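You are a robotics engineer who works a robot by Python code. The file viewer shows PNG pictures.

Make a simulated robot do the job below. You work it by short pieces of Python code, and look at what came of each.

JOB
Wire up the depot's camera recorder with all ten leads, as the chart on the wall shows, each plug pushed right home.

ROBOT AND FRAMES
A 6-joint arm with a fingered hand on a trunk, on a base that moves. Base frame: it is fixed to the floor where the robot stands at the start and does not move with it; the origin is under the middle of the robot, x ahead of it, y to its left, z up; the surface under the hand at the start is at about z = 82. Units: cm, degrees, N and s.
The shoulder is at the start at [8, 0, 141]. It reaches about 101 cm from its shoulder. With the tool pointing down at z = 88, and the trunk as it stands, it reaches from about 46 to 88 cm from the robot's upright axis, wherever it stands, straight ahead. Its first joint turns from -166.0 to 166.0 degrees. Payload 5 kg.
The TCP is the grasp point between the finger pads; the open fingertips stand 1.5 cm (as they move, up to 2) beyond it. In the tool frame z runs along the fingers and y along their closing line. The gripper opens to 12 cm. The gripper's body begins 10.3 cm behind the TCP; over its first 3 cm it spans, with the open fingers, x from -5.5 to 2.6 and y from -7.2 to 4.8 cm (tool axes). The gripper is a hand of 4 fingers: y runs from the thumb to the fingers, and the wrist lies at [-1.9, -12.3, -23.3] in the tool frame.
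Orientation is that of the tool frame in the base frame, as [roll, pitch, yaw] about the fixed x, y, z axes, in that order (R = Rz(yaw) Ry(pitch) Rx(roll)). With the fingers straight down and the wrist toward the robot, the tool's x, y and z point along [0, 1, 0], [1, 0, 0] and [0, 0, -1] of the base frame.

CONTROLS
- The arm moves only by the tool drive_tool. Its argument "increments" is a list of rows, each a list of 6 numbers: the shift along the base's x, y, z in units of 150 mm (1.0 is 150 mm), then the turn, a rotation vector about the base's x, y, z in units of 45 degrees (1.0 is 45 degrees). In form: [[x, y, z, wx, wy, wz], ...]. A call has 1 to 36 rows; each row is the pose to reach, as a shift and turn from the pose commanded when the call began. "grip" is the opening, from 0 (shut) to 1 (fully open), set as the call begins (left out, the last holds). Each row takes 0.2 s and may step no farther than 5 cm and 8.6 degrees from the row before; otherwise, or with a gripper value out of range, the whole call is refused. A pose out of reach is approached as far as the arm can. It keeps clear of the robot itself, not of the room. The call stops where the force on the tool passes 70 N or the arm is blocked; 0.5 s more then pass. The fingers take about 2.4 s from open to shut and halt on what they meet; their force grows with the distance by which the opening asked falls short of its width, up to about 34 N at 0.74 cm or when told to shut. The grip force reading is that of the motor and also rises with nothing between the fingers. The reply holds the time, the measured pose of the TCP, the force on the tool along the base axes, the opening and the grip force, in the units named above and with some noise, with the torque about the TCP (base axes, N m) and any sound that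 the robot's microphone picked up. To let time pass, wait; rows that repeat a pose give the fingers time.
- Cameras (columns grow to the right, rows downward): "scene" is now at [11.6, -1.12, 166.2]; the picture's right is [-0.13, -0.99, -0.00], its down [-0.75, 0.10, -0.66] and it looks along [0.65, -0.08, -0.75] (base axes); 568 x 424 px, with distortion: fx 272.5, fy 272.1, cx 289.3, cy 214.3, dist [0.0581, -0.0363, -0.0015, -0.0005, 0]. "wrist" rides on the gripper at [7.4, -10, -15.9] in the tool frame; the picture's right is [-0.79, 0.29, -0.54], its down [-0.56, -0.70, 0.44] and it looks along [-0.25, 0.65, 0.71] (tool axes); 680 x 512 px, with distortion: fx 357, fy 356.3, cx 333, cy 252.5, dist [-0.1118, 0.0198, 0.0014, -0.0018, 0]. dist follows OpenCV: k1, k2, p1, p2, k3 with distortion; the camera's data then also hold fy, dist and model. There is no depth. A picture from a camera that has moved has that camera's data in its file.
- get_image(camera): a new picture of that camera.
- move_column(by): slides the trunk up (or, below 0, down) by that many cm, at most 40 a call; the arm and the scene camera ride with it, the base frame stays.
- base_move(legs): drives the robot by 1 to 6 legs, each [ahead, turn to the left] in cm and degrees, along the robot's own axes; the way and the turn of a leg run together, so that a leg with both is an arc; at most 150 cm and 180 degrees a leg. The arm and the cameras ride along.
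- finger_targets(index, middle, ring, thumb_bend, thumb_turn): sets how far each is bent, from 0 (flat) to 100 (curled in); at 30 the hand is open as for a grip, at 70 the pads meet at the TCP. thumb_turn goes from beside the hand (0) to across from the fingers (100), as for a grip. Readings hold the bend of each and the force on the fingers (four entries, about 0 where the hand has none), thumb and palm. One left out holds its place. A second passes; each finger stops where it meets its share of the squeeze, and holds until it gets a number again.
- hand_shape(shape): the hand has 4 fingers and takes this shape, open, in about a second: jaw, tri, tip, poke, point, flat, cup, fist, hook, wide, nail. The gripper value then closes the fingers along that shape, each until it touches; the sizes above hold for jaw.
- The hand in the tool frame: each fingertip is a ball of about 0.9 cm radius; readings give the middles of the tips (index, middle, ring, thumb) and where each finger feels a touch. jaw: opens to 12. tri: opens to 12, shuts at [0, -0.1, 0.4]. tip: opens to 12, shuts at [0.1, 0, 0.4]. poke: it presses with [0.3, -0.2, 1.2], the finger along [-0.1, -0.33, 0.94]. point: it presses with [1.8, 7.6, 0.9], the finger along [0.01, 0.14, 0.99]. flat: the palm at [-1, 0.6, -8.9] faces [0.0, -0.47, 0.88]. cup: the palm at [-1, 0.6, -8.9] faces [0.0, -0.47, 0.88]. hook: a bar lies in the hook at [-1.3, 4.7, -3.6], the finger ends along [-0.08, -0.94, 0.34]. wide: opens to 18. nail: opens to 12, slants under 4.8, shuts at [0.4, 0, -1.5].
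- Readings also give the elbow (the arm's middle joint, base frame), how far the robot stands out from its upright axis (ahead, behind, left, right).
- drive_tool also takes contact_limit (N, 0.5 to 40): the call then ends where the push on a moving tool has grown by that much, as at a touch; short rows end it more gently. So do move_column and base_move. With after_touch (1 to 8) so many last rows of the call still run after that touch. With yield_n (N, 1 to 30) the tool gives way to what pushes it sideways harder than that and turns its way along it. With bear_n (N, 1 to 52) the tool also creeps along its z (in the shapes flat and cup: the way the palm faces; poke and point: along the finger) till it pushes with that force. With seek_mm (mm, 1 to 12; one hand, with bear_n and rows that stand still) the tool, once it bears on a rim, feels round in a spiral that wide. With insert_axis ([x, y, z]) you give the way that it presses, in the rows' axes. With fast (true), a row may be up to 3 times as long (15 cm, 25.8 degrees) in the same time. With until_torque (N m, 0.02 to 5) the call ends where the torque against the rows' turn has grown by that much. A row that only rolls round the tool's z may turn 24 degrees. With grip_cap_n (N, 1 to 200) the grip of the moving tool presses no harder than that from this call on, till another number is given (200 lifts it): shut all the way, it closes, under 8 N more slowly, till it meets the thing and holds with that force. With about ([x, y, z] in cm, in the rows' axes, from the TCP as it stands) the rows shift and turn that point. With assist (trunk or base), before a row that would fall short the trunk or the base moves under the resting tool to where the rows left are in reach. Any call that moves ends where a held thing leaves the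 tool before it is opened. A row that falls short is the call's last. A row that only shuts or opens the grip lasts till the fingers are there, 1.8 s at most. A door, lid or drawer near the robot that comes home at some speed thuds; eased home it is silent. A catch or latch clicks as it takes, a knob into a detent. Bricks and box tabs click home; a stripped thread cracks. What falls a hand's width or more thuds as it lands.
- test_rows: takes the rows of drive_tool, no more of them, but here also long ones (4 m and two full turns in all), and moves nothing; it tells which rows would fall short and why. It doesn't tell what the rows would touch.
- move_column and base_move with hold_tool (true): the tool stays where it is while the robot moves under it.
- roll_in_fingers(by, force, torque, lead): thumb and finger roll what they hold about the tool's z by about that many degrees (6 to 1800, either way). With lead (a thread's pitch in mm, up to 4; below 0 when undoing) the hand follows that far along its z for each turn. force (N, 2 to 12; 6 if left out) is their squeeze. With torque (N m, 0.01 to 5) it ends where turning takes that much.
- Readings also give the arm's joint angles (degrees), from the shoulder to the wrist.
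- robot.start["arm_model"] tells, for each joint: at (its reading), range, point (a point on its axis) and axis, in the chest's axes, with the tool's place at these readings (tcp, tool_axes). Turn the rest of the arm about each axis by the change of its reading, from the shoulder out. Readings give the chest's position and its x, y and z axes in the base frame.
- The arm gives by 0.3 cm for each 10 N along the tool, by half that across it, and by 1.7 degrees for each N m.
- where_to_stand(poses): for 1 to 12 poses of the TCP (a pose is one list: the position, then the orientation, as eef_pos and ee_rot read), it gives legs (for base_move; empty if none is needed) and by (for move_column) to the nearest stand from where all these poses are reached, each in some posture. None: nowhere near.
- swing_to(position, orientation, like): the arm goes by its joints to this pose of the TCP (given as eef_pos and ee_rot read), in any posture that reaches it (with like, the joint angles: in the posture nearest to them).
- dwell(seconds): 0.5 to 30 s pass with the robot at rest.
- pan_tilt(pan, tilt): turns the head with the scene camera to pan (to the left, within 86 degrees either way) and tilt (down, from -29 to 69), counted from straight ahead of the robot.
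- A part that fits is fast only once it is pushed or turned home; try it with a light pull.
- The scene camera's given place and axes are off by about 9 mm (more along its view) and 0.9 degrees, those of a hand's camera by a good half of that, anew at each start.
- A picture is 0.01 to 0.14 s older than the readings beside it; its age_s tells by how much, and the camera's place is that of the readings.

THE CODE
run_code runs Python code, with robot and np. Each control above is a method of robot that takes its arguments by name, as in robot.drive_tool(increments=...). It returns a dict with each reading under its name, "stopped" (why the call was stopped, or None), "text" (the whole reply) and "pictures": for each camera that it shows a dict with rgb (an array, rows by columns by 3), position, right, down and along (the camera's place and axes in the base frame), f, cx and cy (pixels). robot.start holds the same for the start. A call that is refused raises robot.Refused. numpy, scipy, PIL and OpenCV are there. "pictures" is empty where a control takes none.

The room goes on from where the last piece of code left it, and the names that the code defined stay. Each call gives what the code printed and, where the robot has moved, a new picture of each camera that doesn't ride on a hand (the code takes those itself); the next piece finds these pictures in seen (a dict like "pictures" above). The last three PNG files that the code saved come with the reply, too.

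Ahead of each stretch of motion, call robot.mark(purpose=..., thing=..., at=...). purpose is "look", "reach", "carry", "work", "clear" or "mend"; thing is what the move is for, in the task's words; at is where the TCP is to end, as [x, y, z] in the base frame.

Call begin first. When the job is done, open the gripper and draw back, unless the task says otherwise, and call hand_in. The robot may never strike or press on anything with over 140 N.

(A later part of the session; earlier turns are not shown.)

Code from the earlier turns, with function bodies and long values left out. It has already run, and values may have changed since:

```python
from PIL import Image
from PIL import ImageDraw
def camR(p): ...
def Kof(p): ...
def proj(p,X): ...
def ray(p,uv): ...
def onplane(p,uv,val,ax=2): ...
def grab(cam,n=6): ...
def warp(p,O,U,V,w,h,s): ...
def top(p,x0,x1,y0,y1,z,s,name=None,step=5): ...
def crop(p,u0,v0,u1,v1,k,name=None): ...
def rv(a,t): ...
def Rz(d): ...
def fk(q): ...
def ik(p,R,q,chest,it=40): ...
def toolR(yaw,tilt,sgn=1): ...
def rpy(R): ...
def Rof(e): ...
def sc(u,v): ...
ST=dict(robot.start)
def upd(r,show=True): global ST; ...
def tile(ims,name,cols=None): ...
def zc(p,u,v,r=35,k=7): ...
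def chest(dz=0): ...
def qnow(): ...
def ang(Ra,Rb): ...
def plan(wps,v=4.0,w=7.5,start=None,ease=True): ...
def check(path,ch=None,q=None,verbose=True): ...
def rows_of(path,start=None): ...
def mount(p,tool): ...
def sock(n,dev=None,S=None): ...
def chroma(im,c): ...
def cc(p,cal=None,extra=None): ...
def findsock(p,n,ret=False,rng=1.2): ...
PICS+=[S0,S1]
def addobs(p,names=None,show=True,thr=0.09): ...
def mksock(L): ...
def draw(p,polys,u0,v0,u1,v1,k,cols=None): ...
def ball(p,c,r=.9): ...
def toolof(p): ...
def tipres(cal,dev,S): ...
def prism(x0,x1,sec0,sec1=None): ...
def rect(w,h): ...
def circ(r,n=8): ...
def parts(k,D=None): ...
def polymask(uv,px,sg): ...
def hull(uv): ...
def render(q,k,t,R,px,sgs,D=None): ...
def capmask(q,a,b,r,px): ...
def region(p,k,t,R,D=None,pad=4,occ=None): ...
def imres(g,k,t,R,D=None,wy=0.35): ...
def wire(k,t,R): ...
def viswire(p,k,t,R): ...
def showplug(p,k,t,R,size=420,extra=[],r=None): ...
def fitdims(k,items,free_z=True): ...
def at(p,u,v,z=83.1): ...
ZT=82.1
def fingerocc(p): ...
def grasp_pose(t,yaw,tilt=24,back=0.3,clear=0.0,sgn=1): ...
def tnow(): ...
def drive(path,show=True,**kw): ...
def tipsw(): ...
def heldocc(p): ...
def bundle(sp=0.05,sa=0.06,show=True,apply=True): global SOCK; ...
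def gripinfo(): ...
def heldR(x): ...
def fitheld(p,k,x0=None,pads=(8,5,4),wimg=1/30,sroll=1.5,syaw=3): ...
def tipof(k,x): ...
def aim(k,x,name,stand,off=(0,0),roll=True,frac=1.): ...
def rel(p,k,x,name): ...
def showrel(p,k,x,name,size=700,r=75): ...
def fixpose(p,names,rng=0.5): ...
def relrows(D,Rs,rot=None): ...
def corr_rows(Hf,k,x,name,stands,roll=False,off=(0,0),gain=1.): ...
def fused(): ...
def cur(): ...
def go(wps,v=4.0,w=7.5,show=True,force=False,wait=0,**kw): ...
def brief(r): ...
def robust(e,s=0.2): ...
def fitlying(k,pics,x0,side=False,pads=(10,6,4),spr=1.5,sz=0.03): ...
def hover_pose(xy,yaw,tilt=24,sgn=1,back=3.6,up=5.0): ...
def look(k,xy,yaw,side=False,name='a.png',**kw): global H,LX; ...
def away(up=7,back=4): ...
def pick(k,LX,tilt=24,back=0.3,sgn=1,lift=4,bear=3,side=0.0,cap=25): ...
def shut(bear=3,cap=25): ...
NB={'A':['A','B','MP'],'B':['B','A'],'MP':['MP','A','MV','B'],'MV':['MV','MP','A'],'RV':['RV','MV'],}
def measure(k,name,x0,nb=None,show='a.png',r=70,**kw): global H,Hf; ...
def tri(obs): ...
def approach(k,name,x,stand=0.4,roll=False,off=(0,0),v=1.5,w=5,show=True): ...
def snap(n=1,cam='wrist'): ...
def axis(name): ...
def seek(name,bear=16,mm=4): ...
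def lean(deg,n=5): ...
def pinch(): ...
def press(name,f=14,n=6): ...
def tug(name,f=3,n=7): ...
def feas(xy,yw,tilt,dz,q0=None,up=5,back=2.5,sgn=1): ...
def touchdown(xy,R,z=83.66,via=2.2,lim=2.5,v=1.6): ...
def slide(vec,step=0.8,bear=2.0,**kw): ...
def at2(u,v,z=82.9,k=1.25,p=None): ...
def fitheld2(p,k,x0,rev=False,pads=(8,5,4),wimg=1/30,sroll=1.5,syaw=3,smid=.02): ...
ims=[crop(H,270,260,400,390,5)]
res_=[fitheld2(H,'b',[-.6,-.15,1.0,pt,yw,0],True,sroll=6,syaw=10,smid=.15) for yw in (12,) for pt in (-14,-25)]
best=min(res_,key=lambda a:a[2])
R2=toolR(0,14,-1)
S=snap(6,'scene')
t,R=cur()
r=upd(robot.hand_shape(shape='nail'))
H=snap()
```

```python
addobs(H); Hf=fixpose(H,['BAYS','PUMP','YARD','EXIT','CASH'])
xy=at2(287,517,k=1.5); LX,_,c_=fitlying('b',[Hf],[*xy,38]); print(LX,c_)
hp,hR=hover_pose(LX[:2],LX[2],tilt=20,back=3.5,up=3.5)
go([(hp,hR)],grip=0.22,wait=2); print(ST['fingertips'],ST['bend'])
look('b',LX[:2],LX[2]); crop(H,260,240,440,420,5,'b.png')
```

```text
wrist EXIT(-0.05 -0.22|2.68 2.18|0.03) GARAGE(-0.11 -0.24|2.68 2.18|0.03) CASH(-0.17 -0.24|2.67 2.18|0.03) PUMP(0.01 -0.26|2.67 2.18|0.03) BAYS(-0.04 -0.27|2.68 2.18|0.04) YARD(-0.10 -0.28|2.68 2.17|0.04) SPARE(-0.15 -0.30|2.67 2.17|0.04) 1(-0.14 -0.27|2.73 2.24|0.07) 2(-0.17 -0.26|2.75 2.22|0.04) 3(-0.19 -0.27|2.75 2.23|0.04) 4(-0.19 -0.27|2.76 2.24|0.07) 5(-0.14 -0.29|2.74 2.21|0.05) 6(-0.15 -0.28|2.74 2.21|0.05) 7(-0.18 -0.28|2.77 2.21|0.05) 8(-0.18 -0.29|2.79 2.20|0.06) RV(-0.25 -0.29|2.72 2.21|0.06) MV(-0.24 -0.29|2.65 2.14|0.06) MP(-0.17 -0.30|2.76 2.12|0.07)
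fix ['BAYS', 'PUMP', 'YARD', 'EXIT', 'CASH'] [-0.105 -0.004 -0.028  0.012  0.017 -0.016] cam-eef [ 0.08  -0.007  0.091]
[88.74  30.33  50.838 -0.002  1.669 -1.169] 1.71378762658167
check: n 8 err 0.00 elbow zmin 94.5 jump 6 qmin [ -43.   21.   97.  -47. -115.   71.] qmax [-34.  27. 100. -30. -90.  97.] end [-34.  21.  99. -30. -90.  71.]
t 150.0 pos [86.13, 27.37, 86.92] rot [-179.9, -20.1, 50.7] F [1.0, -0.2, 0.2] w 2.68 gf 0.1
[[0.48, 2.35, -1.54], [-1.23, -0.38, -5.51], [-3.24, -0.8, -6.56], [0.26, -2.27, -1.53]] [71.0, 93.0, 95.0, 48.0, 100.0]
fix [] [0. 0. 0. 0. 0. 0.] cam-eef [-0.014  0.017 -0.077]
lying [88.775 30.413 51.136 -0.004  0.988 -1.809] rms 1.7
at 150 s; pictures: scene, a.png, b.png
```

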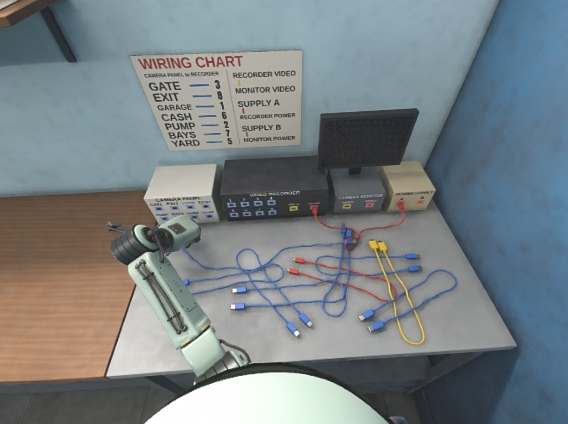

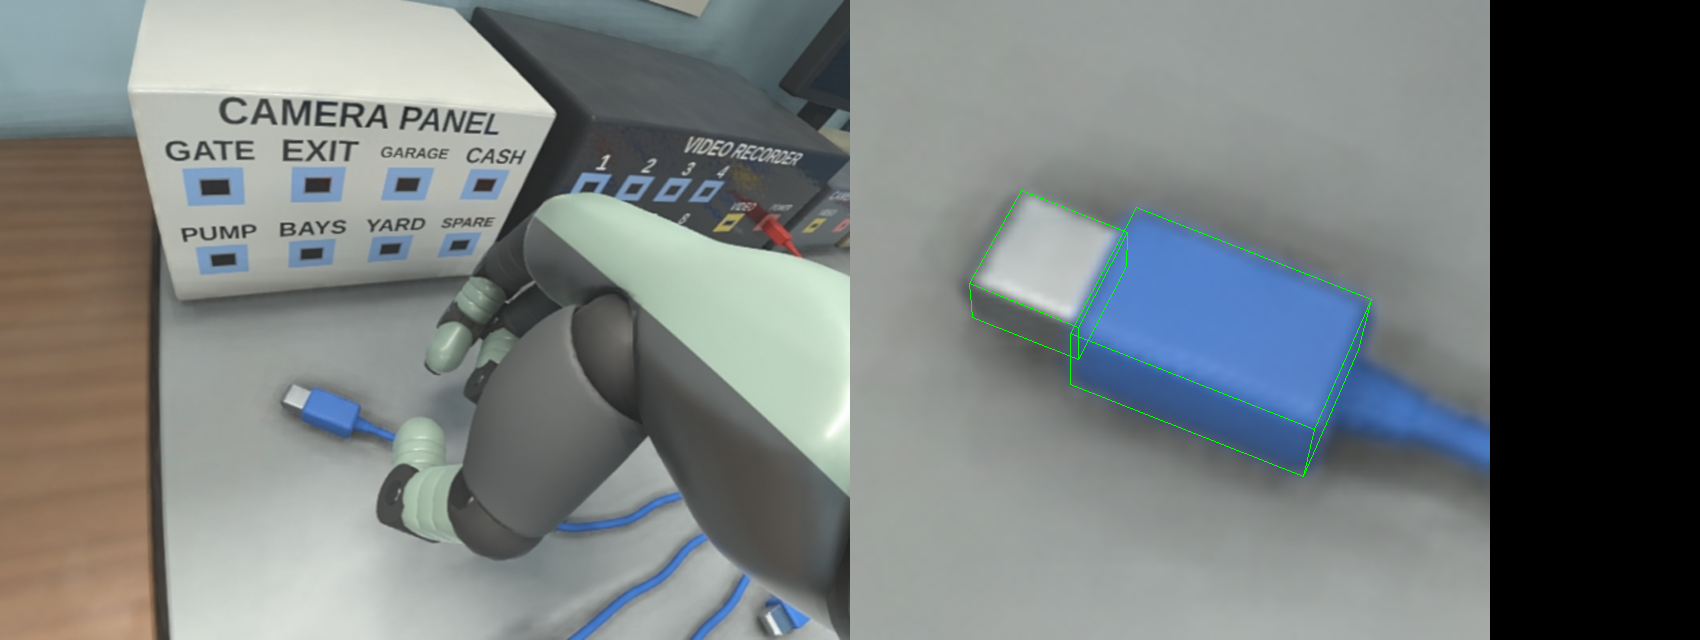

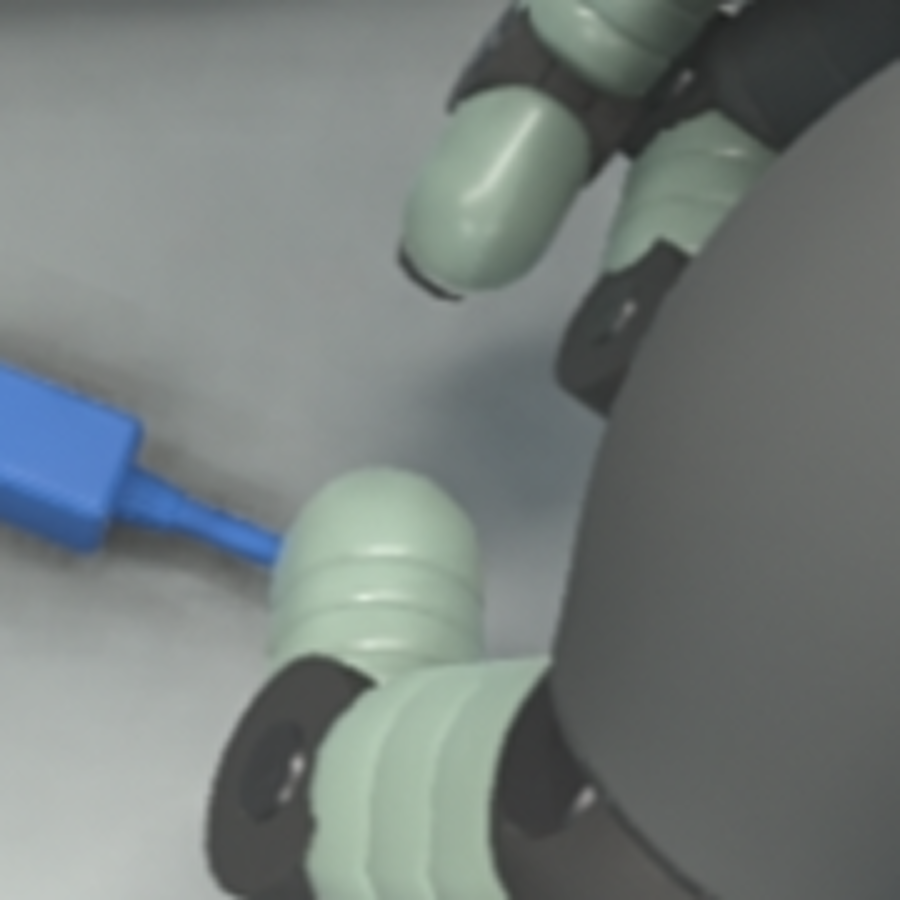

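```python
addobs(H,show=False)
def gpose(LX,tilt,back=0.35,sgn=1,side=0.):
    nail=ST['shape']=='nail'; R=toolR(LX[2],tilt,sgn); off=np.array([0.37,0.04,-1.53]) if nail else np.array([0.04,-.05,.42]); hgt=1.05 if nail else 1.2
    G=np.r_[LX[:2]-back*Rz(LX[2])[:2,0]+side*Rz(LX[2])[:2,1],ZT+hgt]; return G-R@off,R
def pick(LX,tilt=24,back=0.35,sgn=1,side=0.,via=2.0):
    gp,gR=gpose(LX,tilt,back,sgn,side); st=cur(); d=Rz(LX[2])[:,0]
    path=plan([(gp+[0,0,via]-.15*via*d,gR),(gp+[0,0,.5],gR)],v=1.6,w=6,start=st,ease=False); assert check(path,verbose=False)[0]<.3
    path+=[(gp+[0,0,.5-.12*i],gR) for i in range(1,10)]
    r=upd(robot.drive_tool(increments=[[float(v) for v in row] for row in rows_of(path,st)],contact_limit=2.5)); off=cur()[0]-gp; print('off',off)
    return off
gp,gR=gpose(LX,12); c,Rs=sock('BAYS')
Rb=toolR(-3.3,12); print(ik(c-1.65*Rs[:,0]+[0,0,.4]-Rb@[.37,0,-1.53],Rb,qnow(),chest(),100))
off=pick(LX,12); tipsw()
H=snap(); crop(H,260,240,440,420,4,'a.png')
```

```text
(array([-34.817,  61.557,  22.47 , -34.508, -98.387, 131.26 ]), np.float64(2.85403176372577), array([ 61.78 ,  22.561, 121.255]), array([ 87.635,  40.386, 107.683]))
t 154.8 pos [88.59, 30.19, 81.32] rot [-180.0, -12.2, 51.1] F [0.4, 0.0, 0.0] w 2.76 gf 0.1 | STOP stopped in row 12: the force on the tool changed by as much as was asked; the commanded po
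off [ 0.028 -0.032 -0.261]
balls [[90.375 28.638 82.917]
 [86.647 31.44  83.044]]
moving? same 2
at 155 s; pictures: scene, a.png
```

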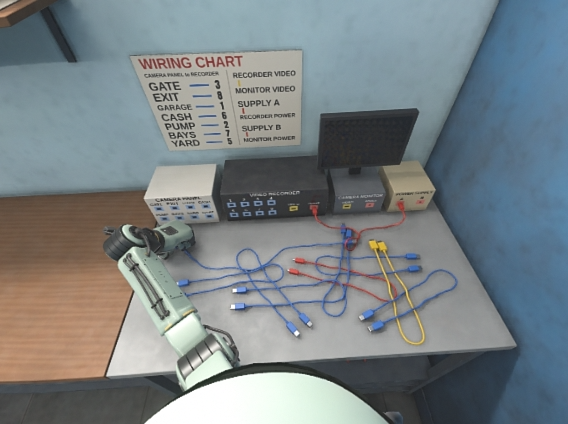

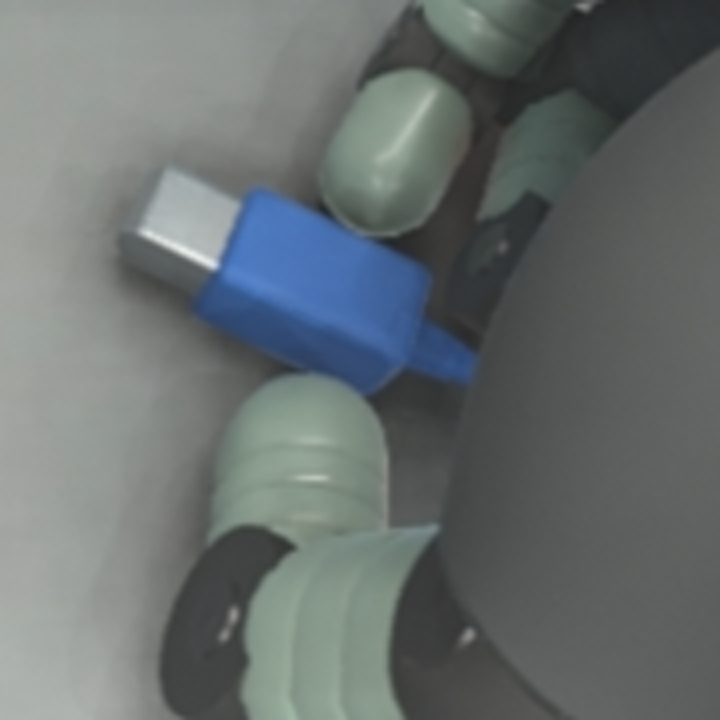

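```python
r=upd(robot.drive_tool(increments=[[0]*6]*4,grip=0,grip_cap_n=25,bear_n=2.5,insert_axis=[0,0,-1])); print(ST['fingertips']); tipsw()
robot.mark(purpose='carry',thing='blue lead 1, first plug to YARD',at=[93,24.3,84.3])
c,Rs=sock('YARD'); Rb=toolR(-3.3,12); t,R=cur()
pre=c-8*Rs[:,0]+[0,0,.6]-Rb@[.37,0,-1.53]
go([(t+[0,0,2],R),(pre,Rb)],v=2.5,w=6); print(ST['fingertips'])
def heldocc(p):
    t,R=toolof(p); T=p['tips']; nail=T[0][2]<-.6
    def occ(q,px):
        a=t+R@T[3]; b=t+R@T[0]
        if nail: return capmask(q,a,a+R@np.array([0.3,-2.6,-1.0]),1.0,px)|capmask(q,b,b+R@np.array([0.2,2.2,-1.5]),0.92,px)
        return capmask(q,a,a+R@np.array([0.1,-1.6,-3.0]),1.0,px)|capmask(q,a+R@np.array([0,-.35,-.9]),a+R@np.array([0.1,-1.6,-3.0]),1.2,px)|capmask(q,b,b+R@np.array([0.1,1.6,-3.0]),0.95,px)
    return occ
PAN=['GATE','EXIT','GARAGE','CASH','PUMP','BAYS','YARD','SPARE']
NB['YARD']=['YARD']+[n for n in PAN if n!='YARD']
x=measure('b','YARD',[.6,0,-1.1,-12,0,0],sroll=3,syaw=8)
```

```text
t 157.1 pos [88.42, 29.93, 81.37] rot [180.0, -12.3, 51.0] F [-0.7, 0.9, 2.8] w 0.98 gf 24.9 | mean force [-0.63, -0.11, 3.05] | touch [[0.61, 0.6, -1.15], None, None, [0.62, -1.0, -1.41]]
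[[1.01, 1.22, -1.42], [-1.09, -0.32, -6.96], [-3.25, -0.61, -7.76], [0.3, -1.58, -1.85]]
balls [[89.876 29.799 82.847]
 [87.207 30.952 83.123]]
touch [89.184 29.931 82.5  ]
touch [87.913 30.903 82.759]
check: n 11 err 0.00 elbow zmin 97.0 jump 6 qmin [ -38.   28.   53.  -40. -111.   73.] qmax [-35.  46.  82. -32. -88. 122.] end [ -35.   46.   53.  -38. -111.  122.]
t 159.8 pos [89.55, 24.82, 84.48] rot [180.0, -11.8, -3.6] F [-0.2, 0.6, 0.7] w 0.91 gf 24.6 | touch [[0.47, 0.65, -1.3], None, None, [0.38, -1.0, -1.22]]
[[0.59, 1.14, -1.5], [-1.04, -0.19, -7.05], [-3.27, -0.49, -7.79], [0.59, -1.71, -1.66]]
moving? same 0
fix ['YARD', 'EXIT', 'GARAGE', 'CASH', 'PUMP', 'BAYS', 'SPARE'] [-0.092 -0.041  0.121  0.01  -0.016 -0.024] cam-eef [ 0.058 -0.182  0.042]
held [  0.905  -0.176  -1.225 -11.792  -3.399   1.813] dims [2.64 1.53 1.24 1.2 ] rms 2.4 | tip rel [-4.835 -0.105  0.45 ] ang [ 1.839  0.088 -3.573]
at 160 s; pictures: scene, a.png
```

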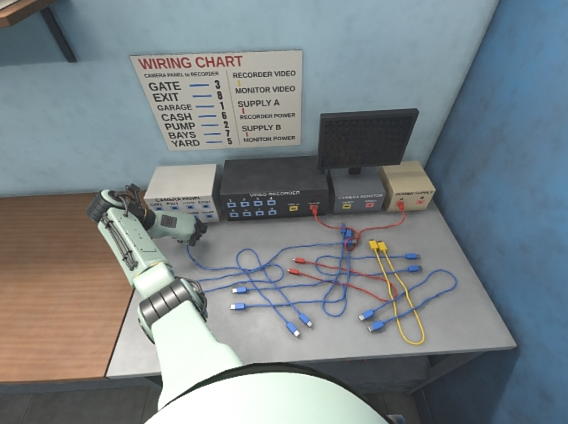

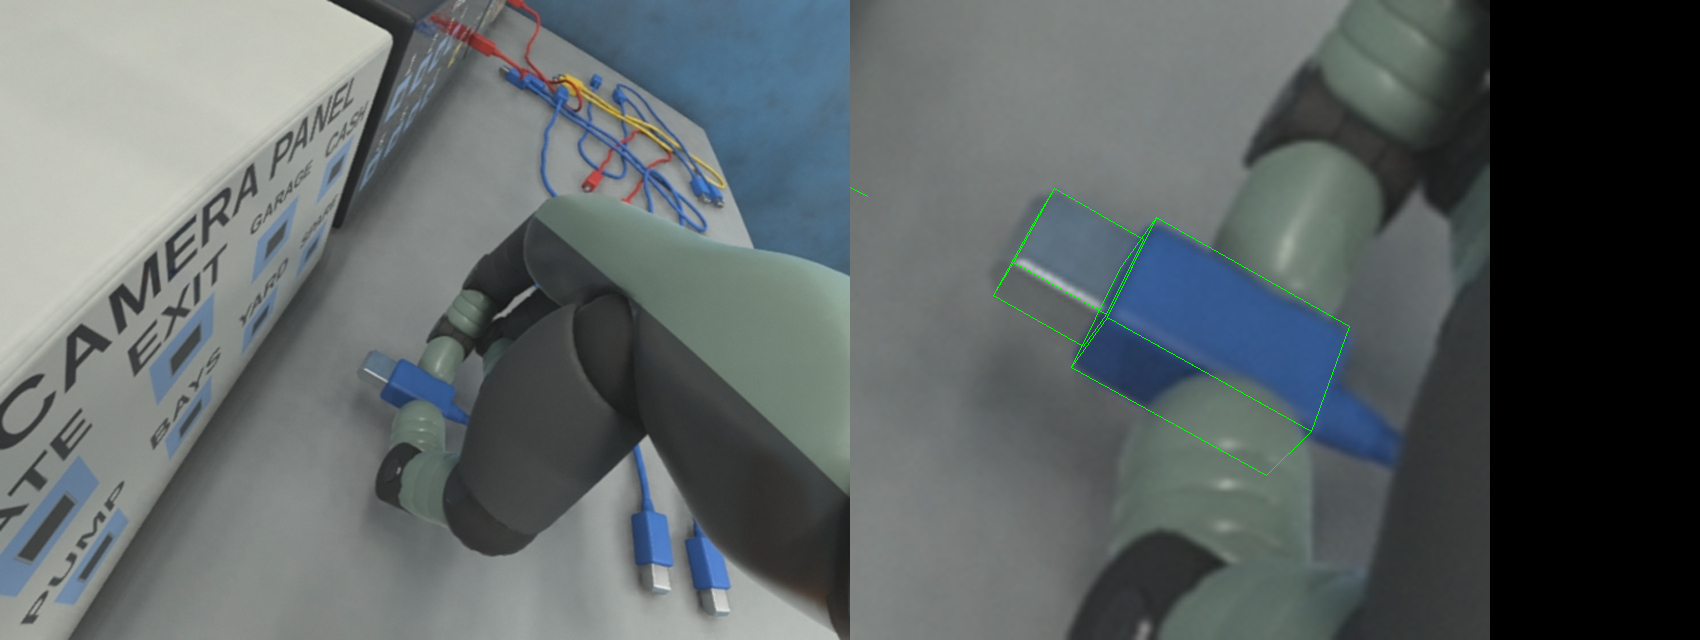

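```python
upd(robot.move_column(by=-9,hold_tool=True)); print(ST['fingertips'],ST['joint angles'],ST['elbow'])
ps=[grab('wrist',1) for i in range(8)]
tile([crop(p,275,265,385,365,3) for p in ps],'b.png',4)
x=measure('b','YARD',x,sroll=3,syaw=8)
```

```text
t 160.9 pos [89.69, 24.76, 84.65] rot [-179.9, -11.8, -3.3] F [0.4, 0.3, 0.0] w 0.91 gf 25.2 | touch [[0.47, 0.56, -1.27], None, None, [0.44, -0.95, -1.22]] | out of reach, approached as far as the arm can row 1
[[0.59, 1.14, -1.5], [-1.04, -0.19, -7.05], [-3.27, -0.49, -7.79], [0.59, -1.71, -1.66]] [-34.7, 46.8, 0.0, 56.7, -39.3, -114.6, 118.4] [55.78, 18.17, 102.91]
fix ['YARD', 'EXIT', 'GARAGE', 'CASH', 'PUMP', 'BAYS', 'SPARE'] [-0.156  0.029  0.039  0.004 -0.008 -0.021] cam-eef [-0.056 -0.028 -0.012]
held [  0.92   -0.196  -1.253 -11.843  -3.172   2.076] dims [2.64 1.53 1.24 1.2 ] rms 2.6 | tip rel [-4.809  0.02   0.537] ang [ 2.143  0.161 -3.204]
at 161 s; pictures: scene, b.png, a.png
```

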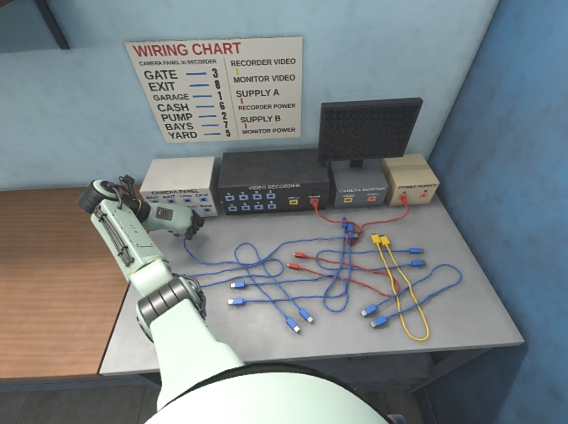

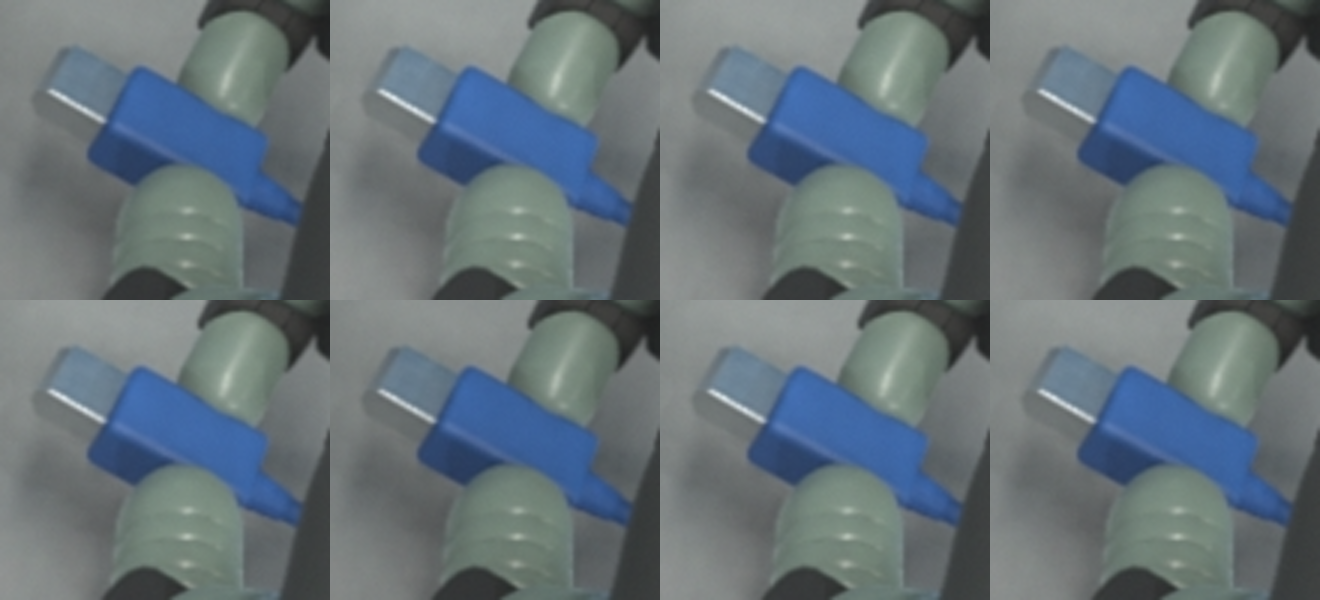

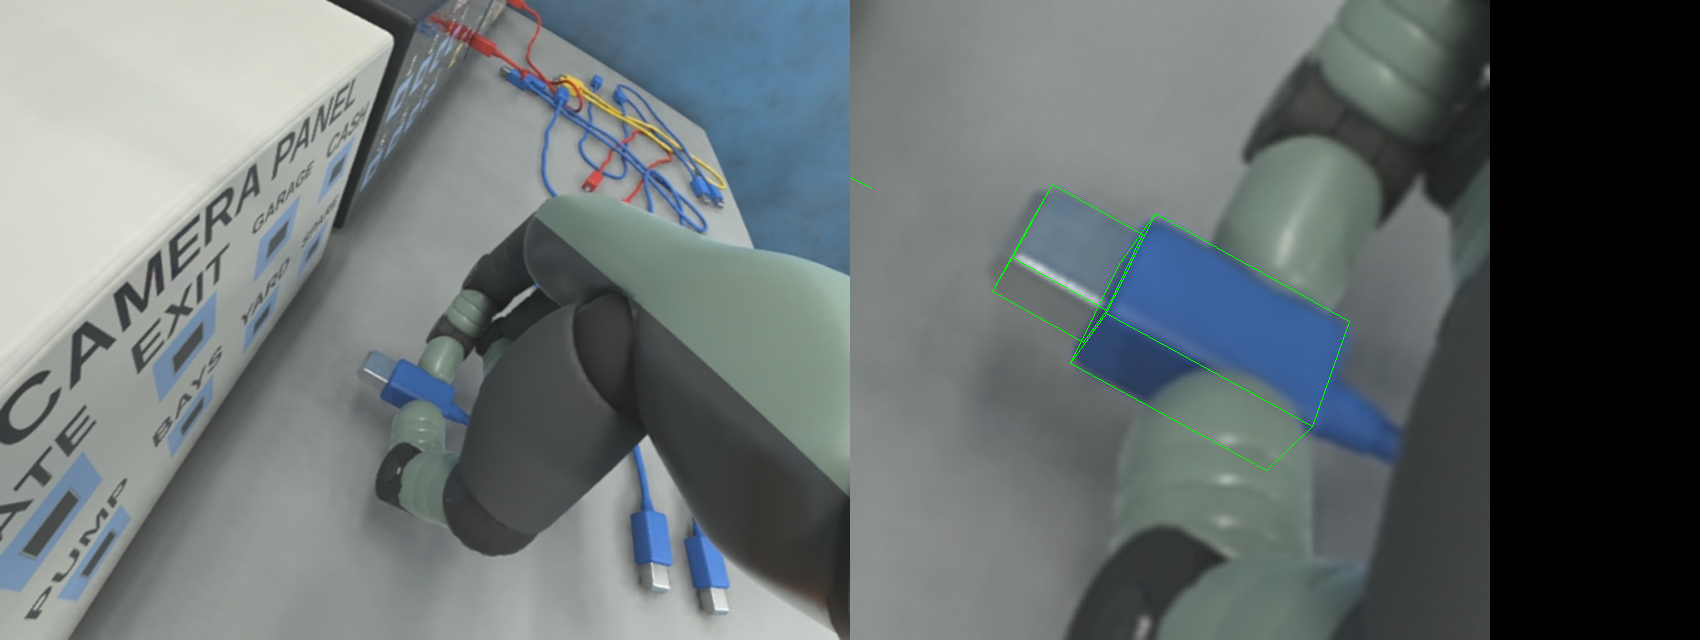

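```python
addobs(H); bundle(0.08,0.08)
print(chest())
Hf=fixpose(H,NB['YARD'])
for s in (0.6,-1.2,-2.0):
    gp,gR=aim('b',x,'YARD',s,roll=True); print(s,gp,rpy(gR),ik(gp,gR,qnow(),chest(),100)[:2])
```

```text
wrist EXIT(-0.14 -0.33|2.61 2.13|0.07) GARAGE(-0.32 -0.33|2.60 2.14|0.08) CASH(-0.51 -0.34|2.57 2.10|0.08) PUMP(0.02 -0.50|2.61 2.11|0.07) BAYS(-0.14 -0.51|2.62 2.09|0.07) YARD(-0.31 -0.53|2.60 2.07|0.08) SPARE(-0.54 -0.54|2.53 2.02|0.08)
cost 52.1 n 527 rms [0.12 0.09 0.1  0.09 0.08 0.06 0.04 0.04 0.03 0.04 0.01 0.04 0.06 0.03 0.05 0.02 0.04 0.07 0.05 0.06 0.12]
{'wrist': array([-0.025, -0.043, -0.486,  0.234,  0.09 ,  0.163]), 'scene': array([ 0.457, -0.038,  0.243, -0.032, -1.005,  0.184])} 
sd [0.046 0.071 0.097 0.05  0.05  0.051]
{'P': [97.68, 26.77, -3.35], 'R': [96.37, 4.35, -3.33], 'M': [94.24, -32.03, -3.36], 'S': [93.2, -49.96, -3.42]} sd [0.053 0.046 0.067 0.045 0.043 0.072 0.06  0.053 0.1   0.078 0.09  0.16 ]
{'sp': 4.99, 'sr': 4.4, 'zt': 90.48, 'zb': 85.5, 'rv': -13.98, 'rp': -20.97, 'zr': 86.98, 'm': 3.99, 'zm': 86.49, 's': 3.48, 'zs': 86.47, 'ztp': 90.47, 'zbp': 85.49}
[ 21.07    0.02  127.86   -0.218]
fix ['YARD', 'EXIT', 'GARAGE', 'CASH', 'PUMP', 'BAYS', 'SPARE'] [-0.039  0.012  0.004 -0.005  0.006 -0.005] cam-eef [-0.056 -0.028 -0.012]
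0.6 [93.766 24.216 84.081] [177.879 -11.835   0.257] (array([ -32.965,   52.938,   42.907,  -40.053, -106.312,  118.657]), np.float64(0.00022631549617853892))
-1.2 [95.563 24.111 84.081] [177.879 -11.835   0.257] (array([ -32.102,   57.548,   33.489,  -39.39 , -102.059,  121.144]), np.float64(0.003475898565530454))
-2.0 [96.362 24.064 84.081] [177.879 -11.835   0.257] (array([-31.731,  60.426,  27.483, -39.073, -99.404, 122.865]), np.float64(0.0009513793932981188))
at 161 s; pictures: none, as the robot has not moved
```

```python
approach('b','YARD',x,1.0,roll=True)
x=measure('b','YARD',x,sroll=3,syaw=8,r=60)
```

```text
t 162.1 pos [93.22, 24.29, 84.06] rot [177.9, -11.6, 0.6] F [0.3, -0.5, -1.0] w 0.91 gf 25.0 | touch [[0.32, 0.65, -1.25], None, None, [0.42, -1.0, -1.28]]
moving? same 2
fix [] [0. 0. 0. 0. 0. 0.] cam-eef [ 0.166 -0.147 -0.05 ]
held [  0.835  -0.177  -1.251 -11.503  -3.595   2.013] dims [2.65 1.53 1.24 1.2 ] rms 2.6 | tip rel [-1.137 -0.058 -0.063] ang [-0.026 -0.084 -0.199]
at 162 s; pictures: scene, a.png
```

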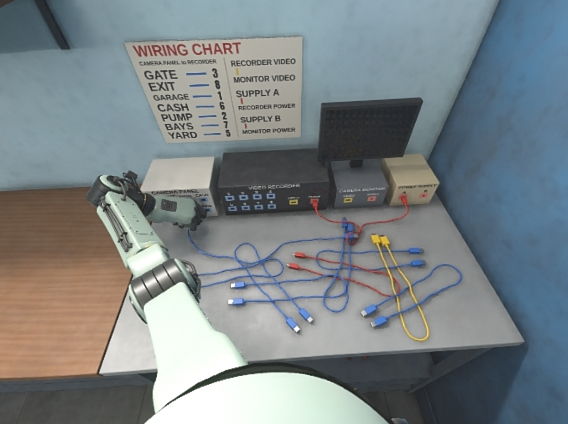

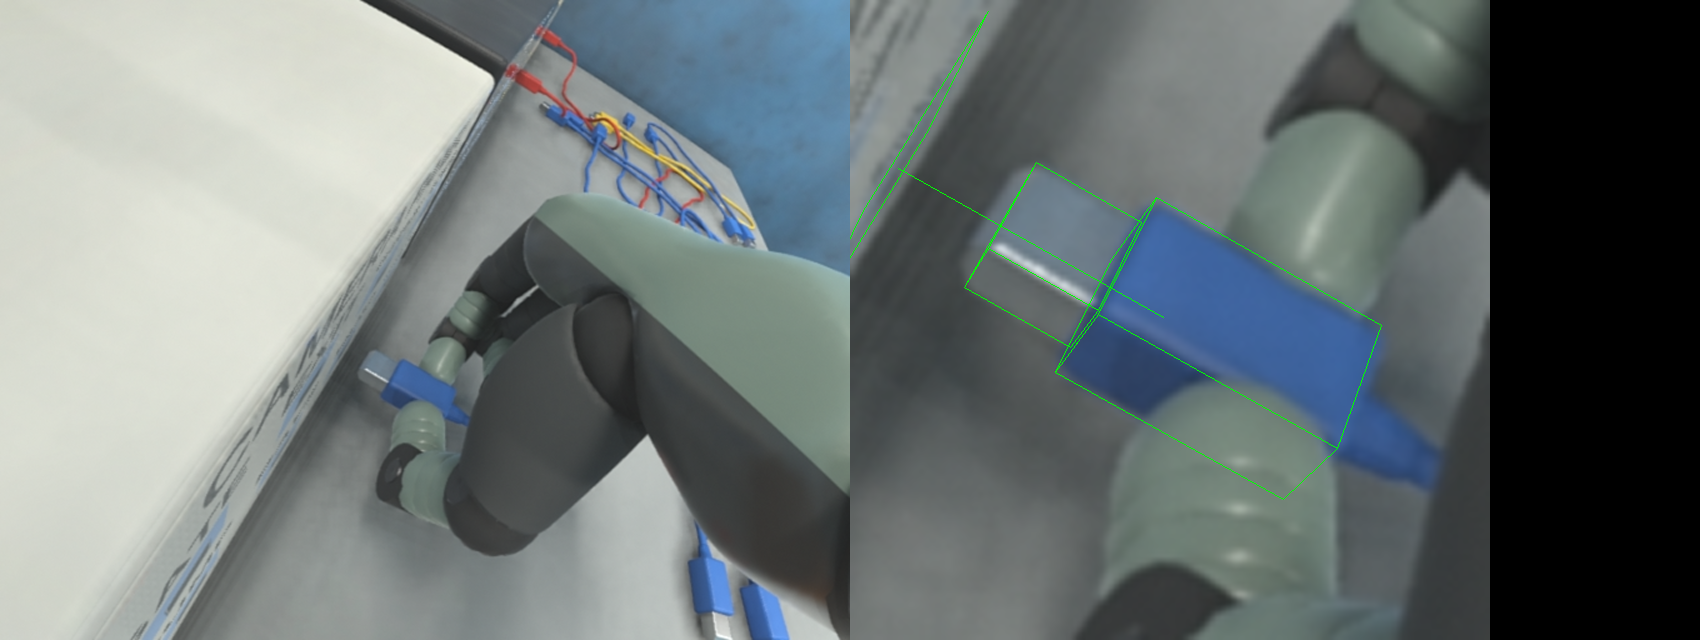

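```python
robot.mark(purpose='work',thing='blue lead 1, plug into YARD',at=[95.7,24.2,84.1])
c,Rs=sock('YARD')
upd(robot.drive_tool(increments=relrows([[.45,.03,.03],[.75,.04,.04]],Rs)))
p0=fused(); r=seek('YARD',18); print(fused()-p0)
H=snap(); crop(H,220,200,460,420,4,'a.png')
```

```text
t 162.8 pos [94.21, 24.24, 84.06] rot [177.9, -11.7, 0.5] F [0.6, -0.6, 0.7] w 0.91 gf 25.0 | touch [[0.27, 0.62, -1.18], None, None, [0.39, -1.02, -1.23]]
t 169.6 pos [95.75, 23.96, 83.96] rot [176.0, -19.7, -0.2] F [-4.7, 0.9, 0.5] w 1.0 gf 25.0 | mean force [-8.24, -0.13, 0.08] | touch [[0.28, 0.59, -1.31], None, None, [0.19, -0.94, -1.55]] | the tool went since the first touch [0.98, -0.14, -0.01] | STOP stopped in row 4: it sank and bears again, or is held from two sides; the commanded pose i
[ 1.555 -0.303 -0.156]
moving? same 2
at 170 s; pictures: scene, a.png
```

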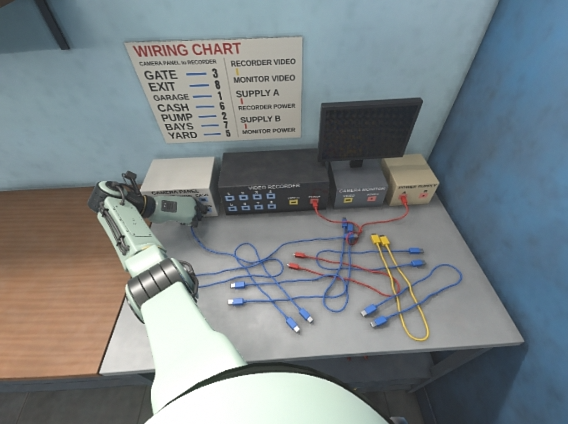

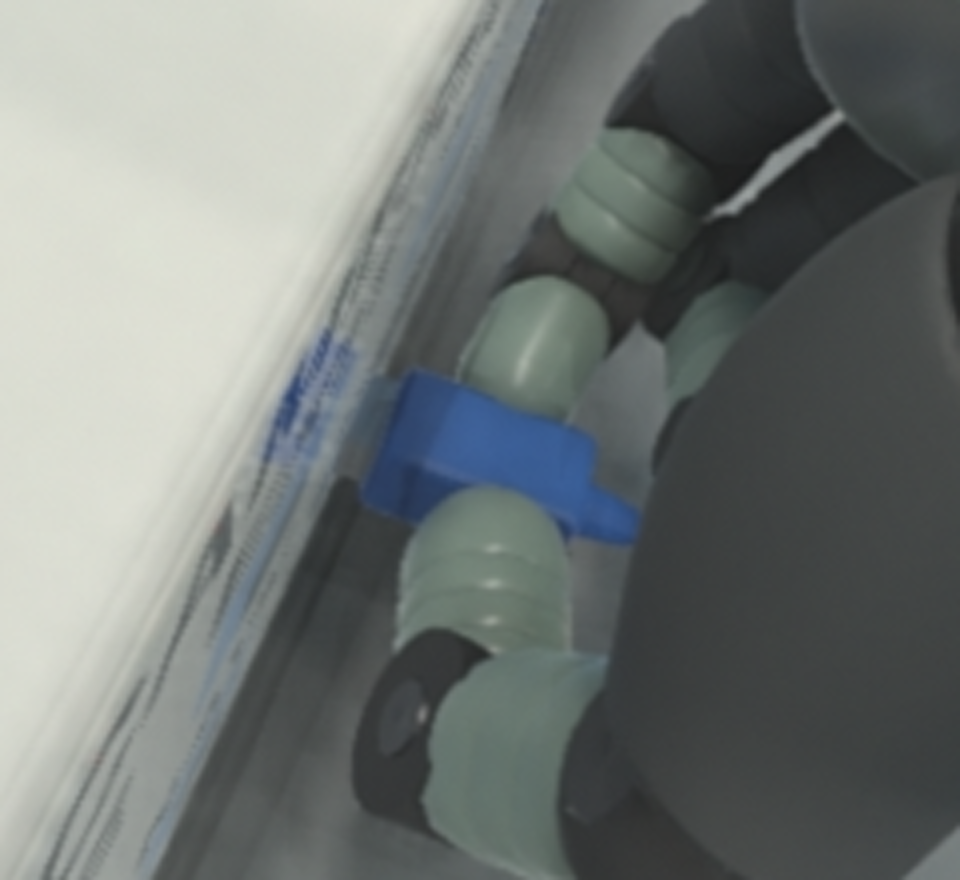

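```python
x1=x.copy(); x1[3]=-19
x2=measure('b','YARD',x1,sroll=3,syaw=8,r=50,pads=(5,3))
print(ST['fingertips'],ST['ft_torque'])
```

```text
moving? same 2
fix [] [0. 0. 0. 0. 0. 0.] cam-eef [ 0.055 -0.02  -0.097]
held [  0.441  -0.175  -1.356 -23.21   -1.133   2.777] dims [2.63 1.54 1.25 1.19] rms 3.9 | tip rel [ 0.72  -0.15  -0.314] ang [-1.015  3.404  0.344]
[[0.51, 1.36, -1.48], [-1.04, -0.19, -7.05], [-3.27, -0.49, -7.79], [0.19, -1.6, -1.76]] [0.0, -0.04, 0.01]
at 170 s; pictures: a.png
```

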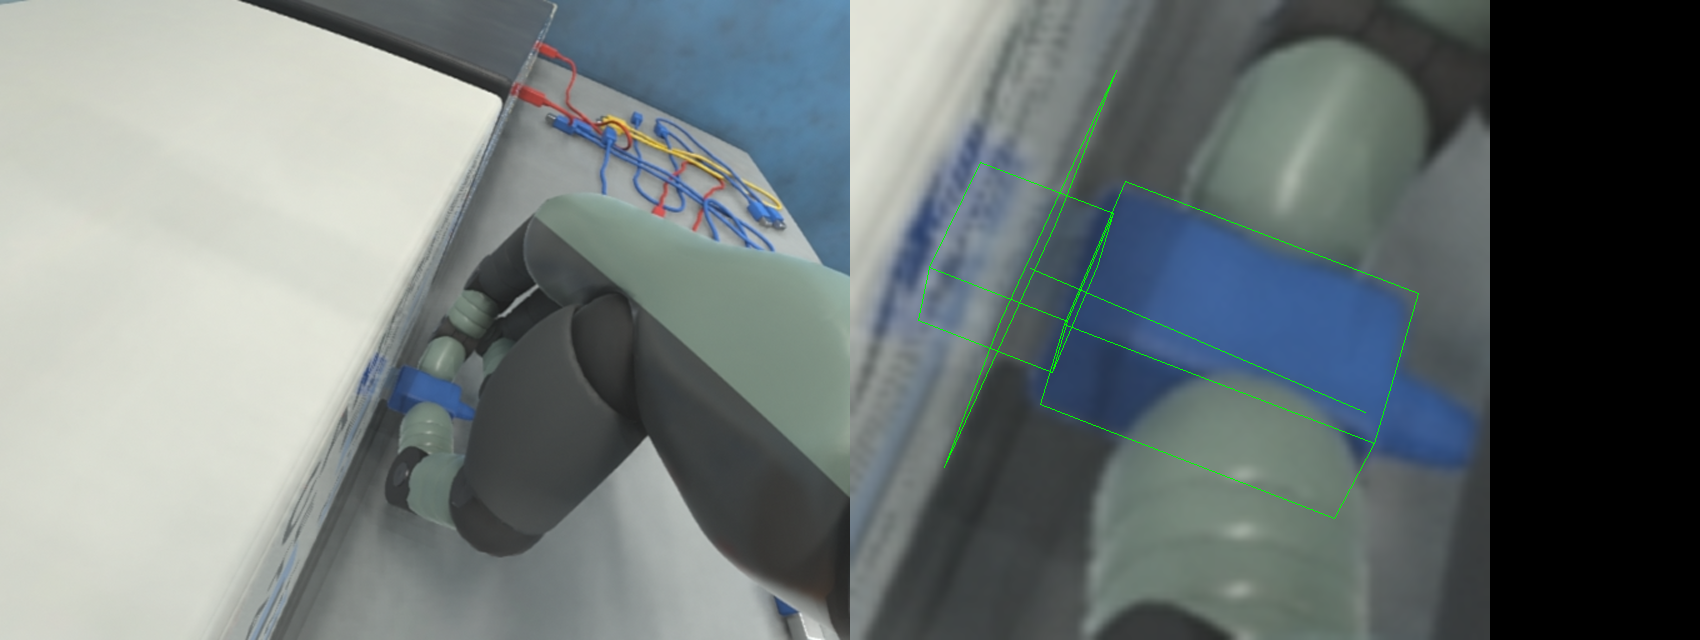

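```python
p0=fused(); r=press('YARD',24,9); print(fused()-p0, ST['fingertips'],ST['ft_torque'],ST['finger forces'])
H=snap(); crop(H,250,230,420,390,5,'a.png')
```

```text
t 171.6 pos [96.38, 24.03, 84.09] rot [176.1, -19.9, -1.4] F [-23.8, 2.0, 0.3] w 1.05 gf 25.3 | mean force [-17.33, 0.08, 0.95] | touch [[1.07, 0.58, -1.21], None, None, [0.11, -0.91, -1.64]] | heard snap
[0.542 0.056 0.055] [[1.03, 1.24, -1.43], [-1.04, -0.19, -7.05], [-3.27, -0.49, -7.79], [0.09, -1.62, -1.8]] [0.11, -0.39, -0.52] [34.5, 0.0, 0.0, 0.0, 23.7, 0.0]
moving? same 2
at 172 s; pictures: scene, a.png
```

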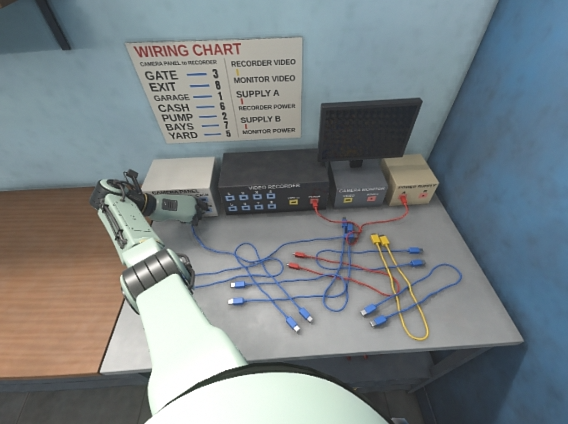

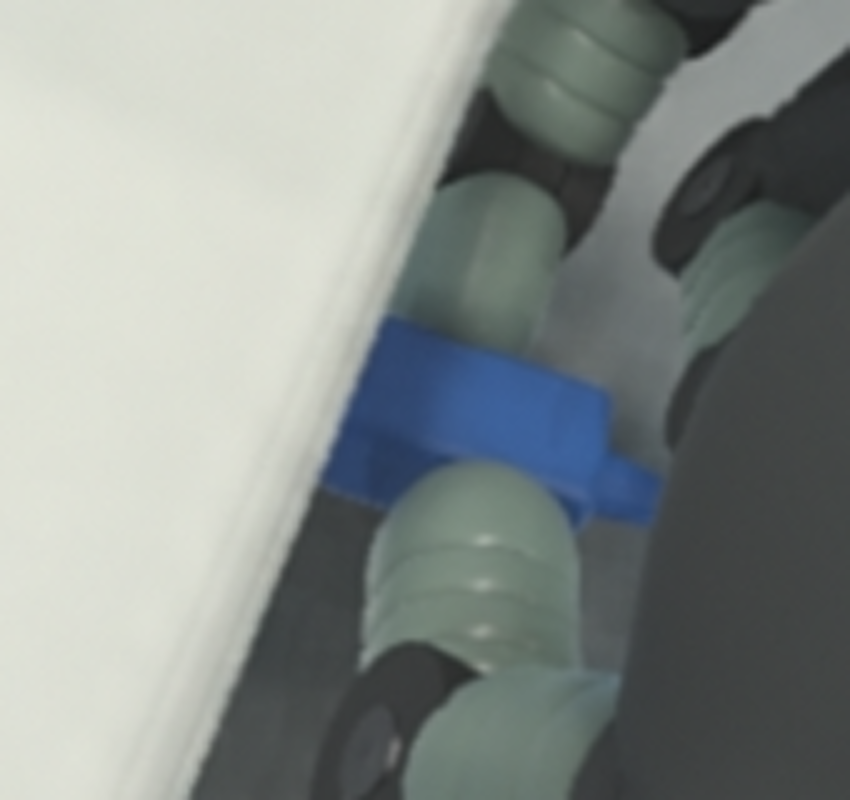

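```python
p0=fused(); tug('YARD',3,9); print(fused()-p0,ST['fingertips'])
H=snap(); im1=crop(H,250,230,420,390,4)
assert ST['wrist_force'][0]>1.5
robot.mark(purpose='clear',thing='blue lead 1, plug in YARD',at=[86,22,92])
t,R=cur()
go([(t+[-.6,0,2.2],R),([87,21,91],toolR(-3,20))],wait=2,grip=0.22)
H=snap(); addobs(H); tile([im1,crop(H,0,0,680,512,1.3)],'a.png')
S=snap(6,'scene'); top(cc(S),48,102,-62,42,82.5,13,'b.png')
```

```text
t 173.6 pos [95.99, 24.07, 84.04] rot [176.1, -19.6, -0.6] F [3.6, 0.1, 1.3] w 0.87 gf 24.8 | mean force [0.83, 0.49, 0.38] | touch [[1.19, 0.64, -1.19], None, None, [0.29, -0.86, -1.58]]
[-0.316 -0.078  0.052] [[1.07, 1.29, -1.42], [-1.04, -0.19, -7.05], [-3.27, -0.49, -7.79], [0.24, -1.63, -1.8]]
moving? same 1
check: n 7 err 3.54 elbow zmin 98.2 jump 12 qmin [ -35.   38.   39.  -49. -115.  108.] qmax [ -34.   53.   83.  -44. -101.  126.] end [ -35.   38.   83.  -49. -115.  108.]
Traceback (most recent call last):
  File "code57", line 7, in <module>
    go([(t+[-.6,0,2.2],R),([87,21,91],toolR(-3,20))],wait=2,grip=0.22)
    ~~^^^^^^^^^^^^^^^^^^^^^^^^^^^^^^^^^^^^^^^^^^^^^^^^^^^^^^^^^^^^^^^^
  File "code21", line 6, in go
    if not force: assert e<0.3 and ez>91 and j<45,('path bad',e,ez,j)
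                         ^^^^^^^^^^^^^^^^^^^^^^^^
AssertionError: ('path bad', np.float64(3.544264875364423), np.float64(98.22949172510523), np.float64(12.035184084364452))
at 174 s; pictures: scene
```

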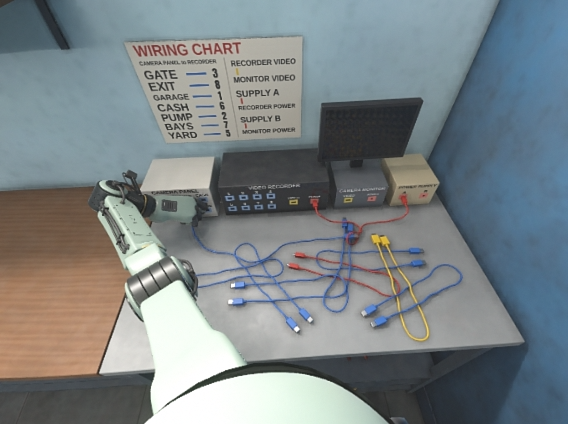

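```python
def toolplane(p,xv,name=None,s=50,y0=-8,y1=8,z0=-8,z1=2):
    t,R=toolof(p); im=Image.fromarray(warp(cc(p),t+R@[xv,y0,z0],R[:,1],R[:,2],y1-y0,z1-z0,s)); d=ImageDraw.Draw(im,'RGBA')
    for y in range(y0,y1+1): d.line([((y-y0)*s,0),((y-y0)*s,im.height)],fill=(255,255,0,70)); d.text(((y-y0)*s+2,2),str(y),fill=(255,255,0,255))
    for z in range(z0,z1+1): d.line([(0,(z-z0)*s),(im.width,(z-z0)*s)],fill=(255,255,0,70)); d.text((2,(z-z0)*s+2),str(z),fill=(255,255,0,255))
    return im
cand=[p for p in PICS if p['cam']=='wrist' and 160.5<p.get('t',0)<161.5][-1]
tipp=[p for p in PICS if p['cam']=='wrist' and 50<p.get('t',0)<51][-1]
tile([toolplane(cand,0.6),toolplane(cand,1.65),toolplane(tipp,0.2),toolplane(tipp,1.3)],'a.png',2); print(cand['tips'],tipp['tips'])
```

```text
[[ 0.59  1.14 -1.5 ]
 [-1.04 -0.19 -7.05]
 [-3.27 -0.49 -7.79]
 [ 0.59 -1.71 -1.66]] [[ 0.16  1.11  0.44]
 [-1.19 -0.26 -7.  ]
 [-3.32 -0.53 -7.84]
 [ 0.08 -1.51  0.33]]
at 174 s; pictures: a.png
```

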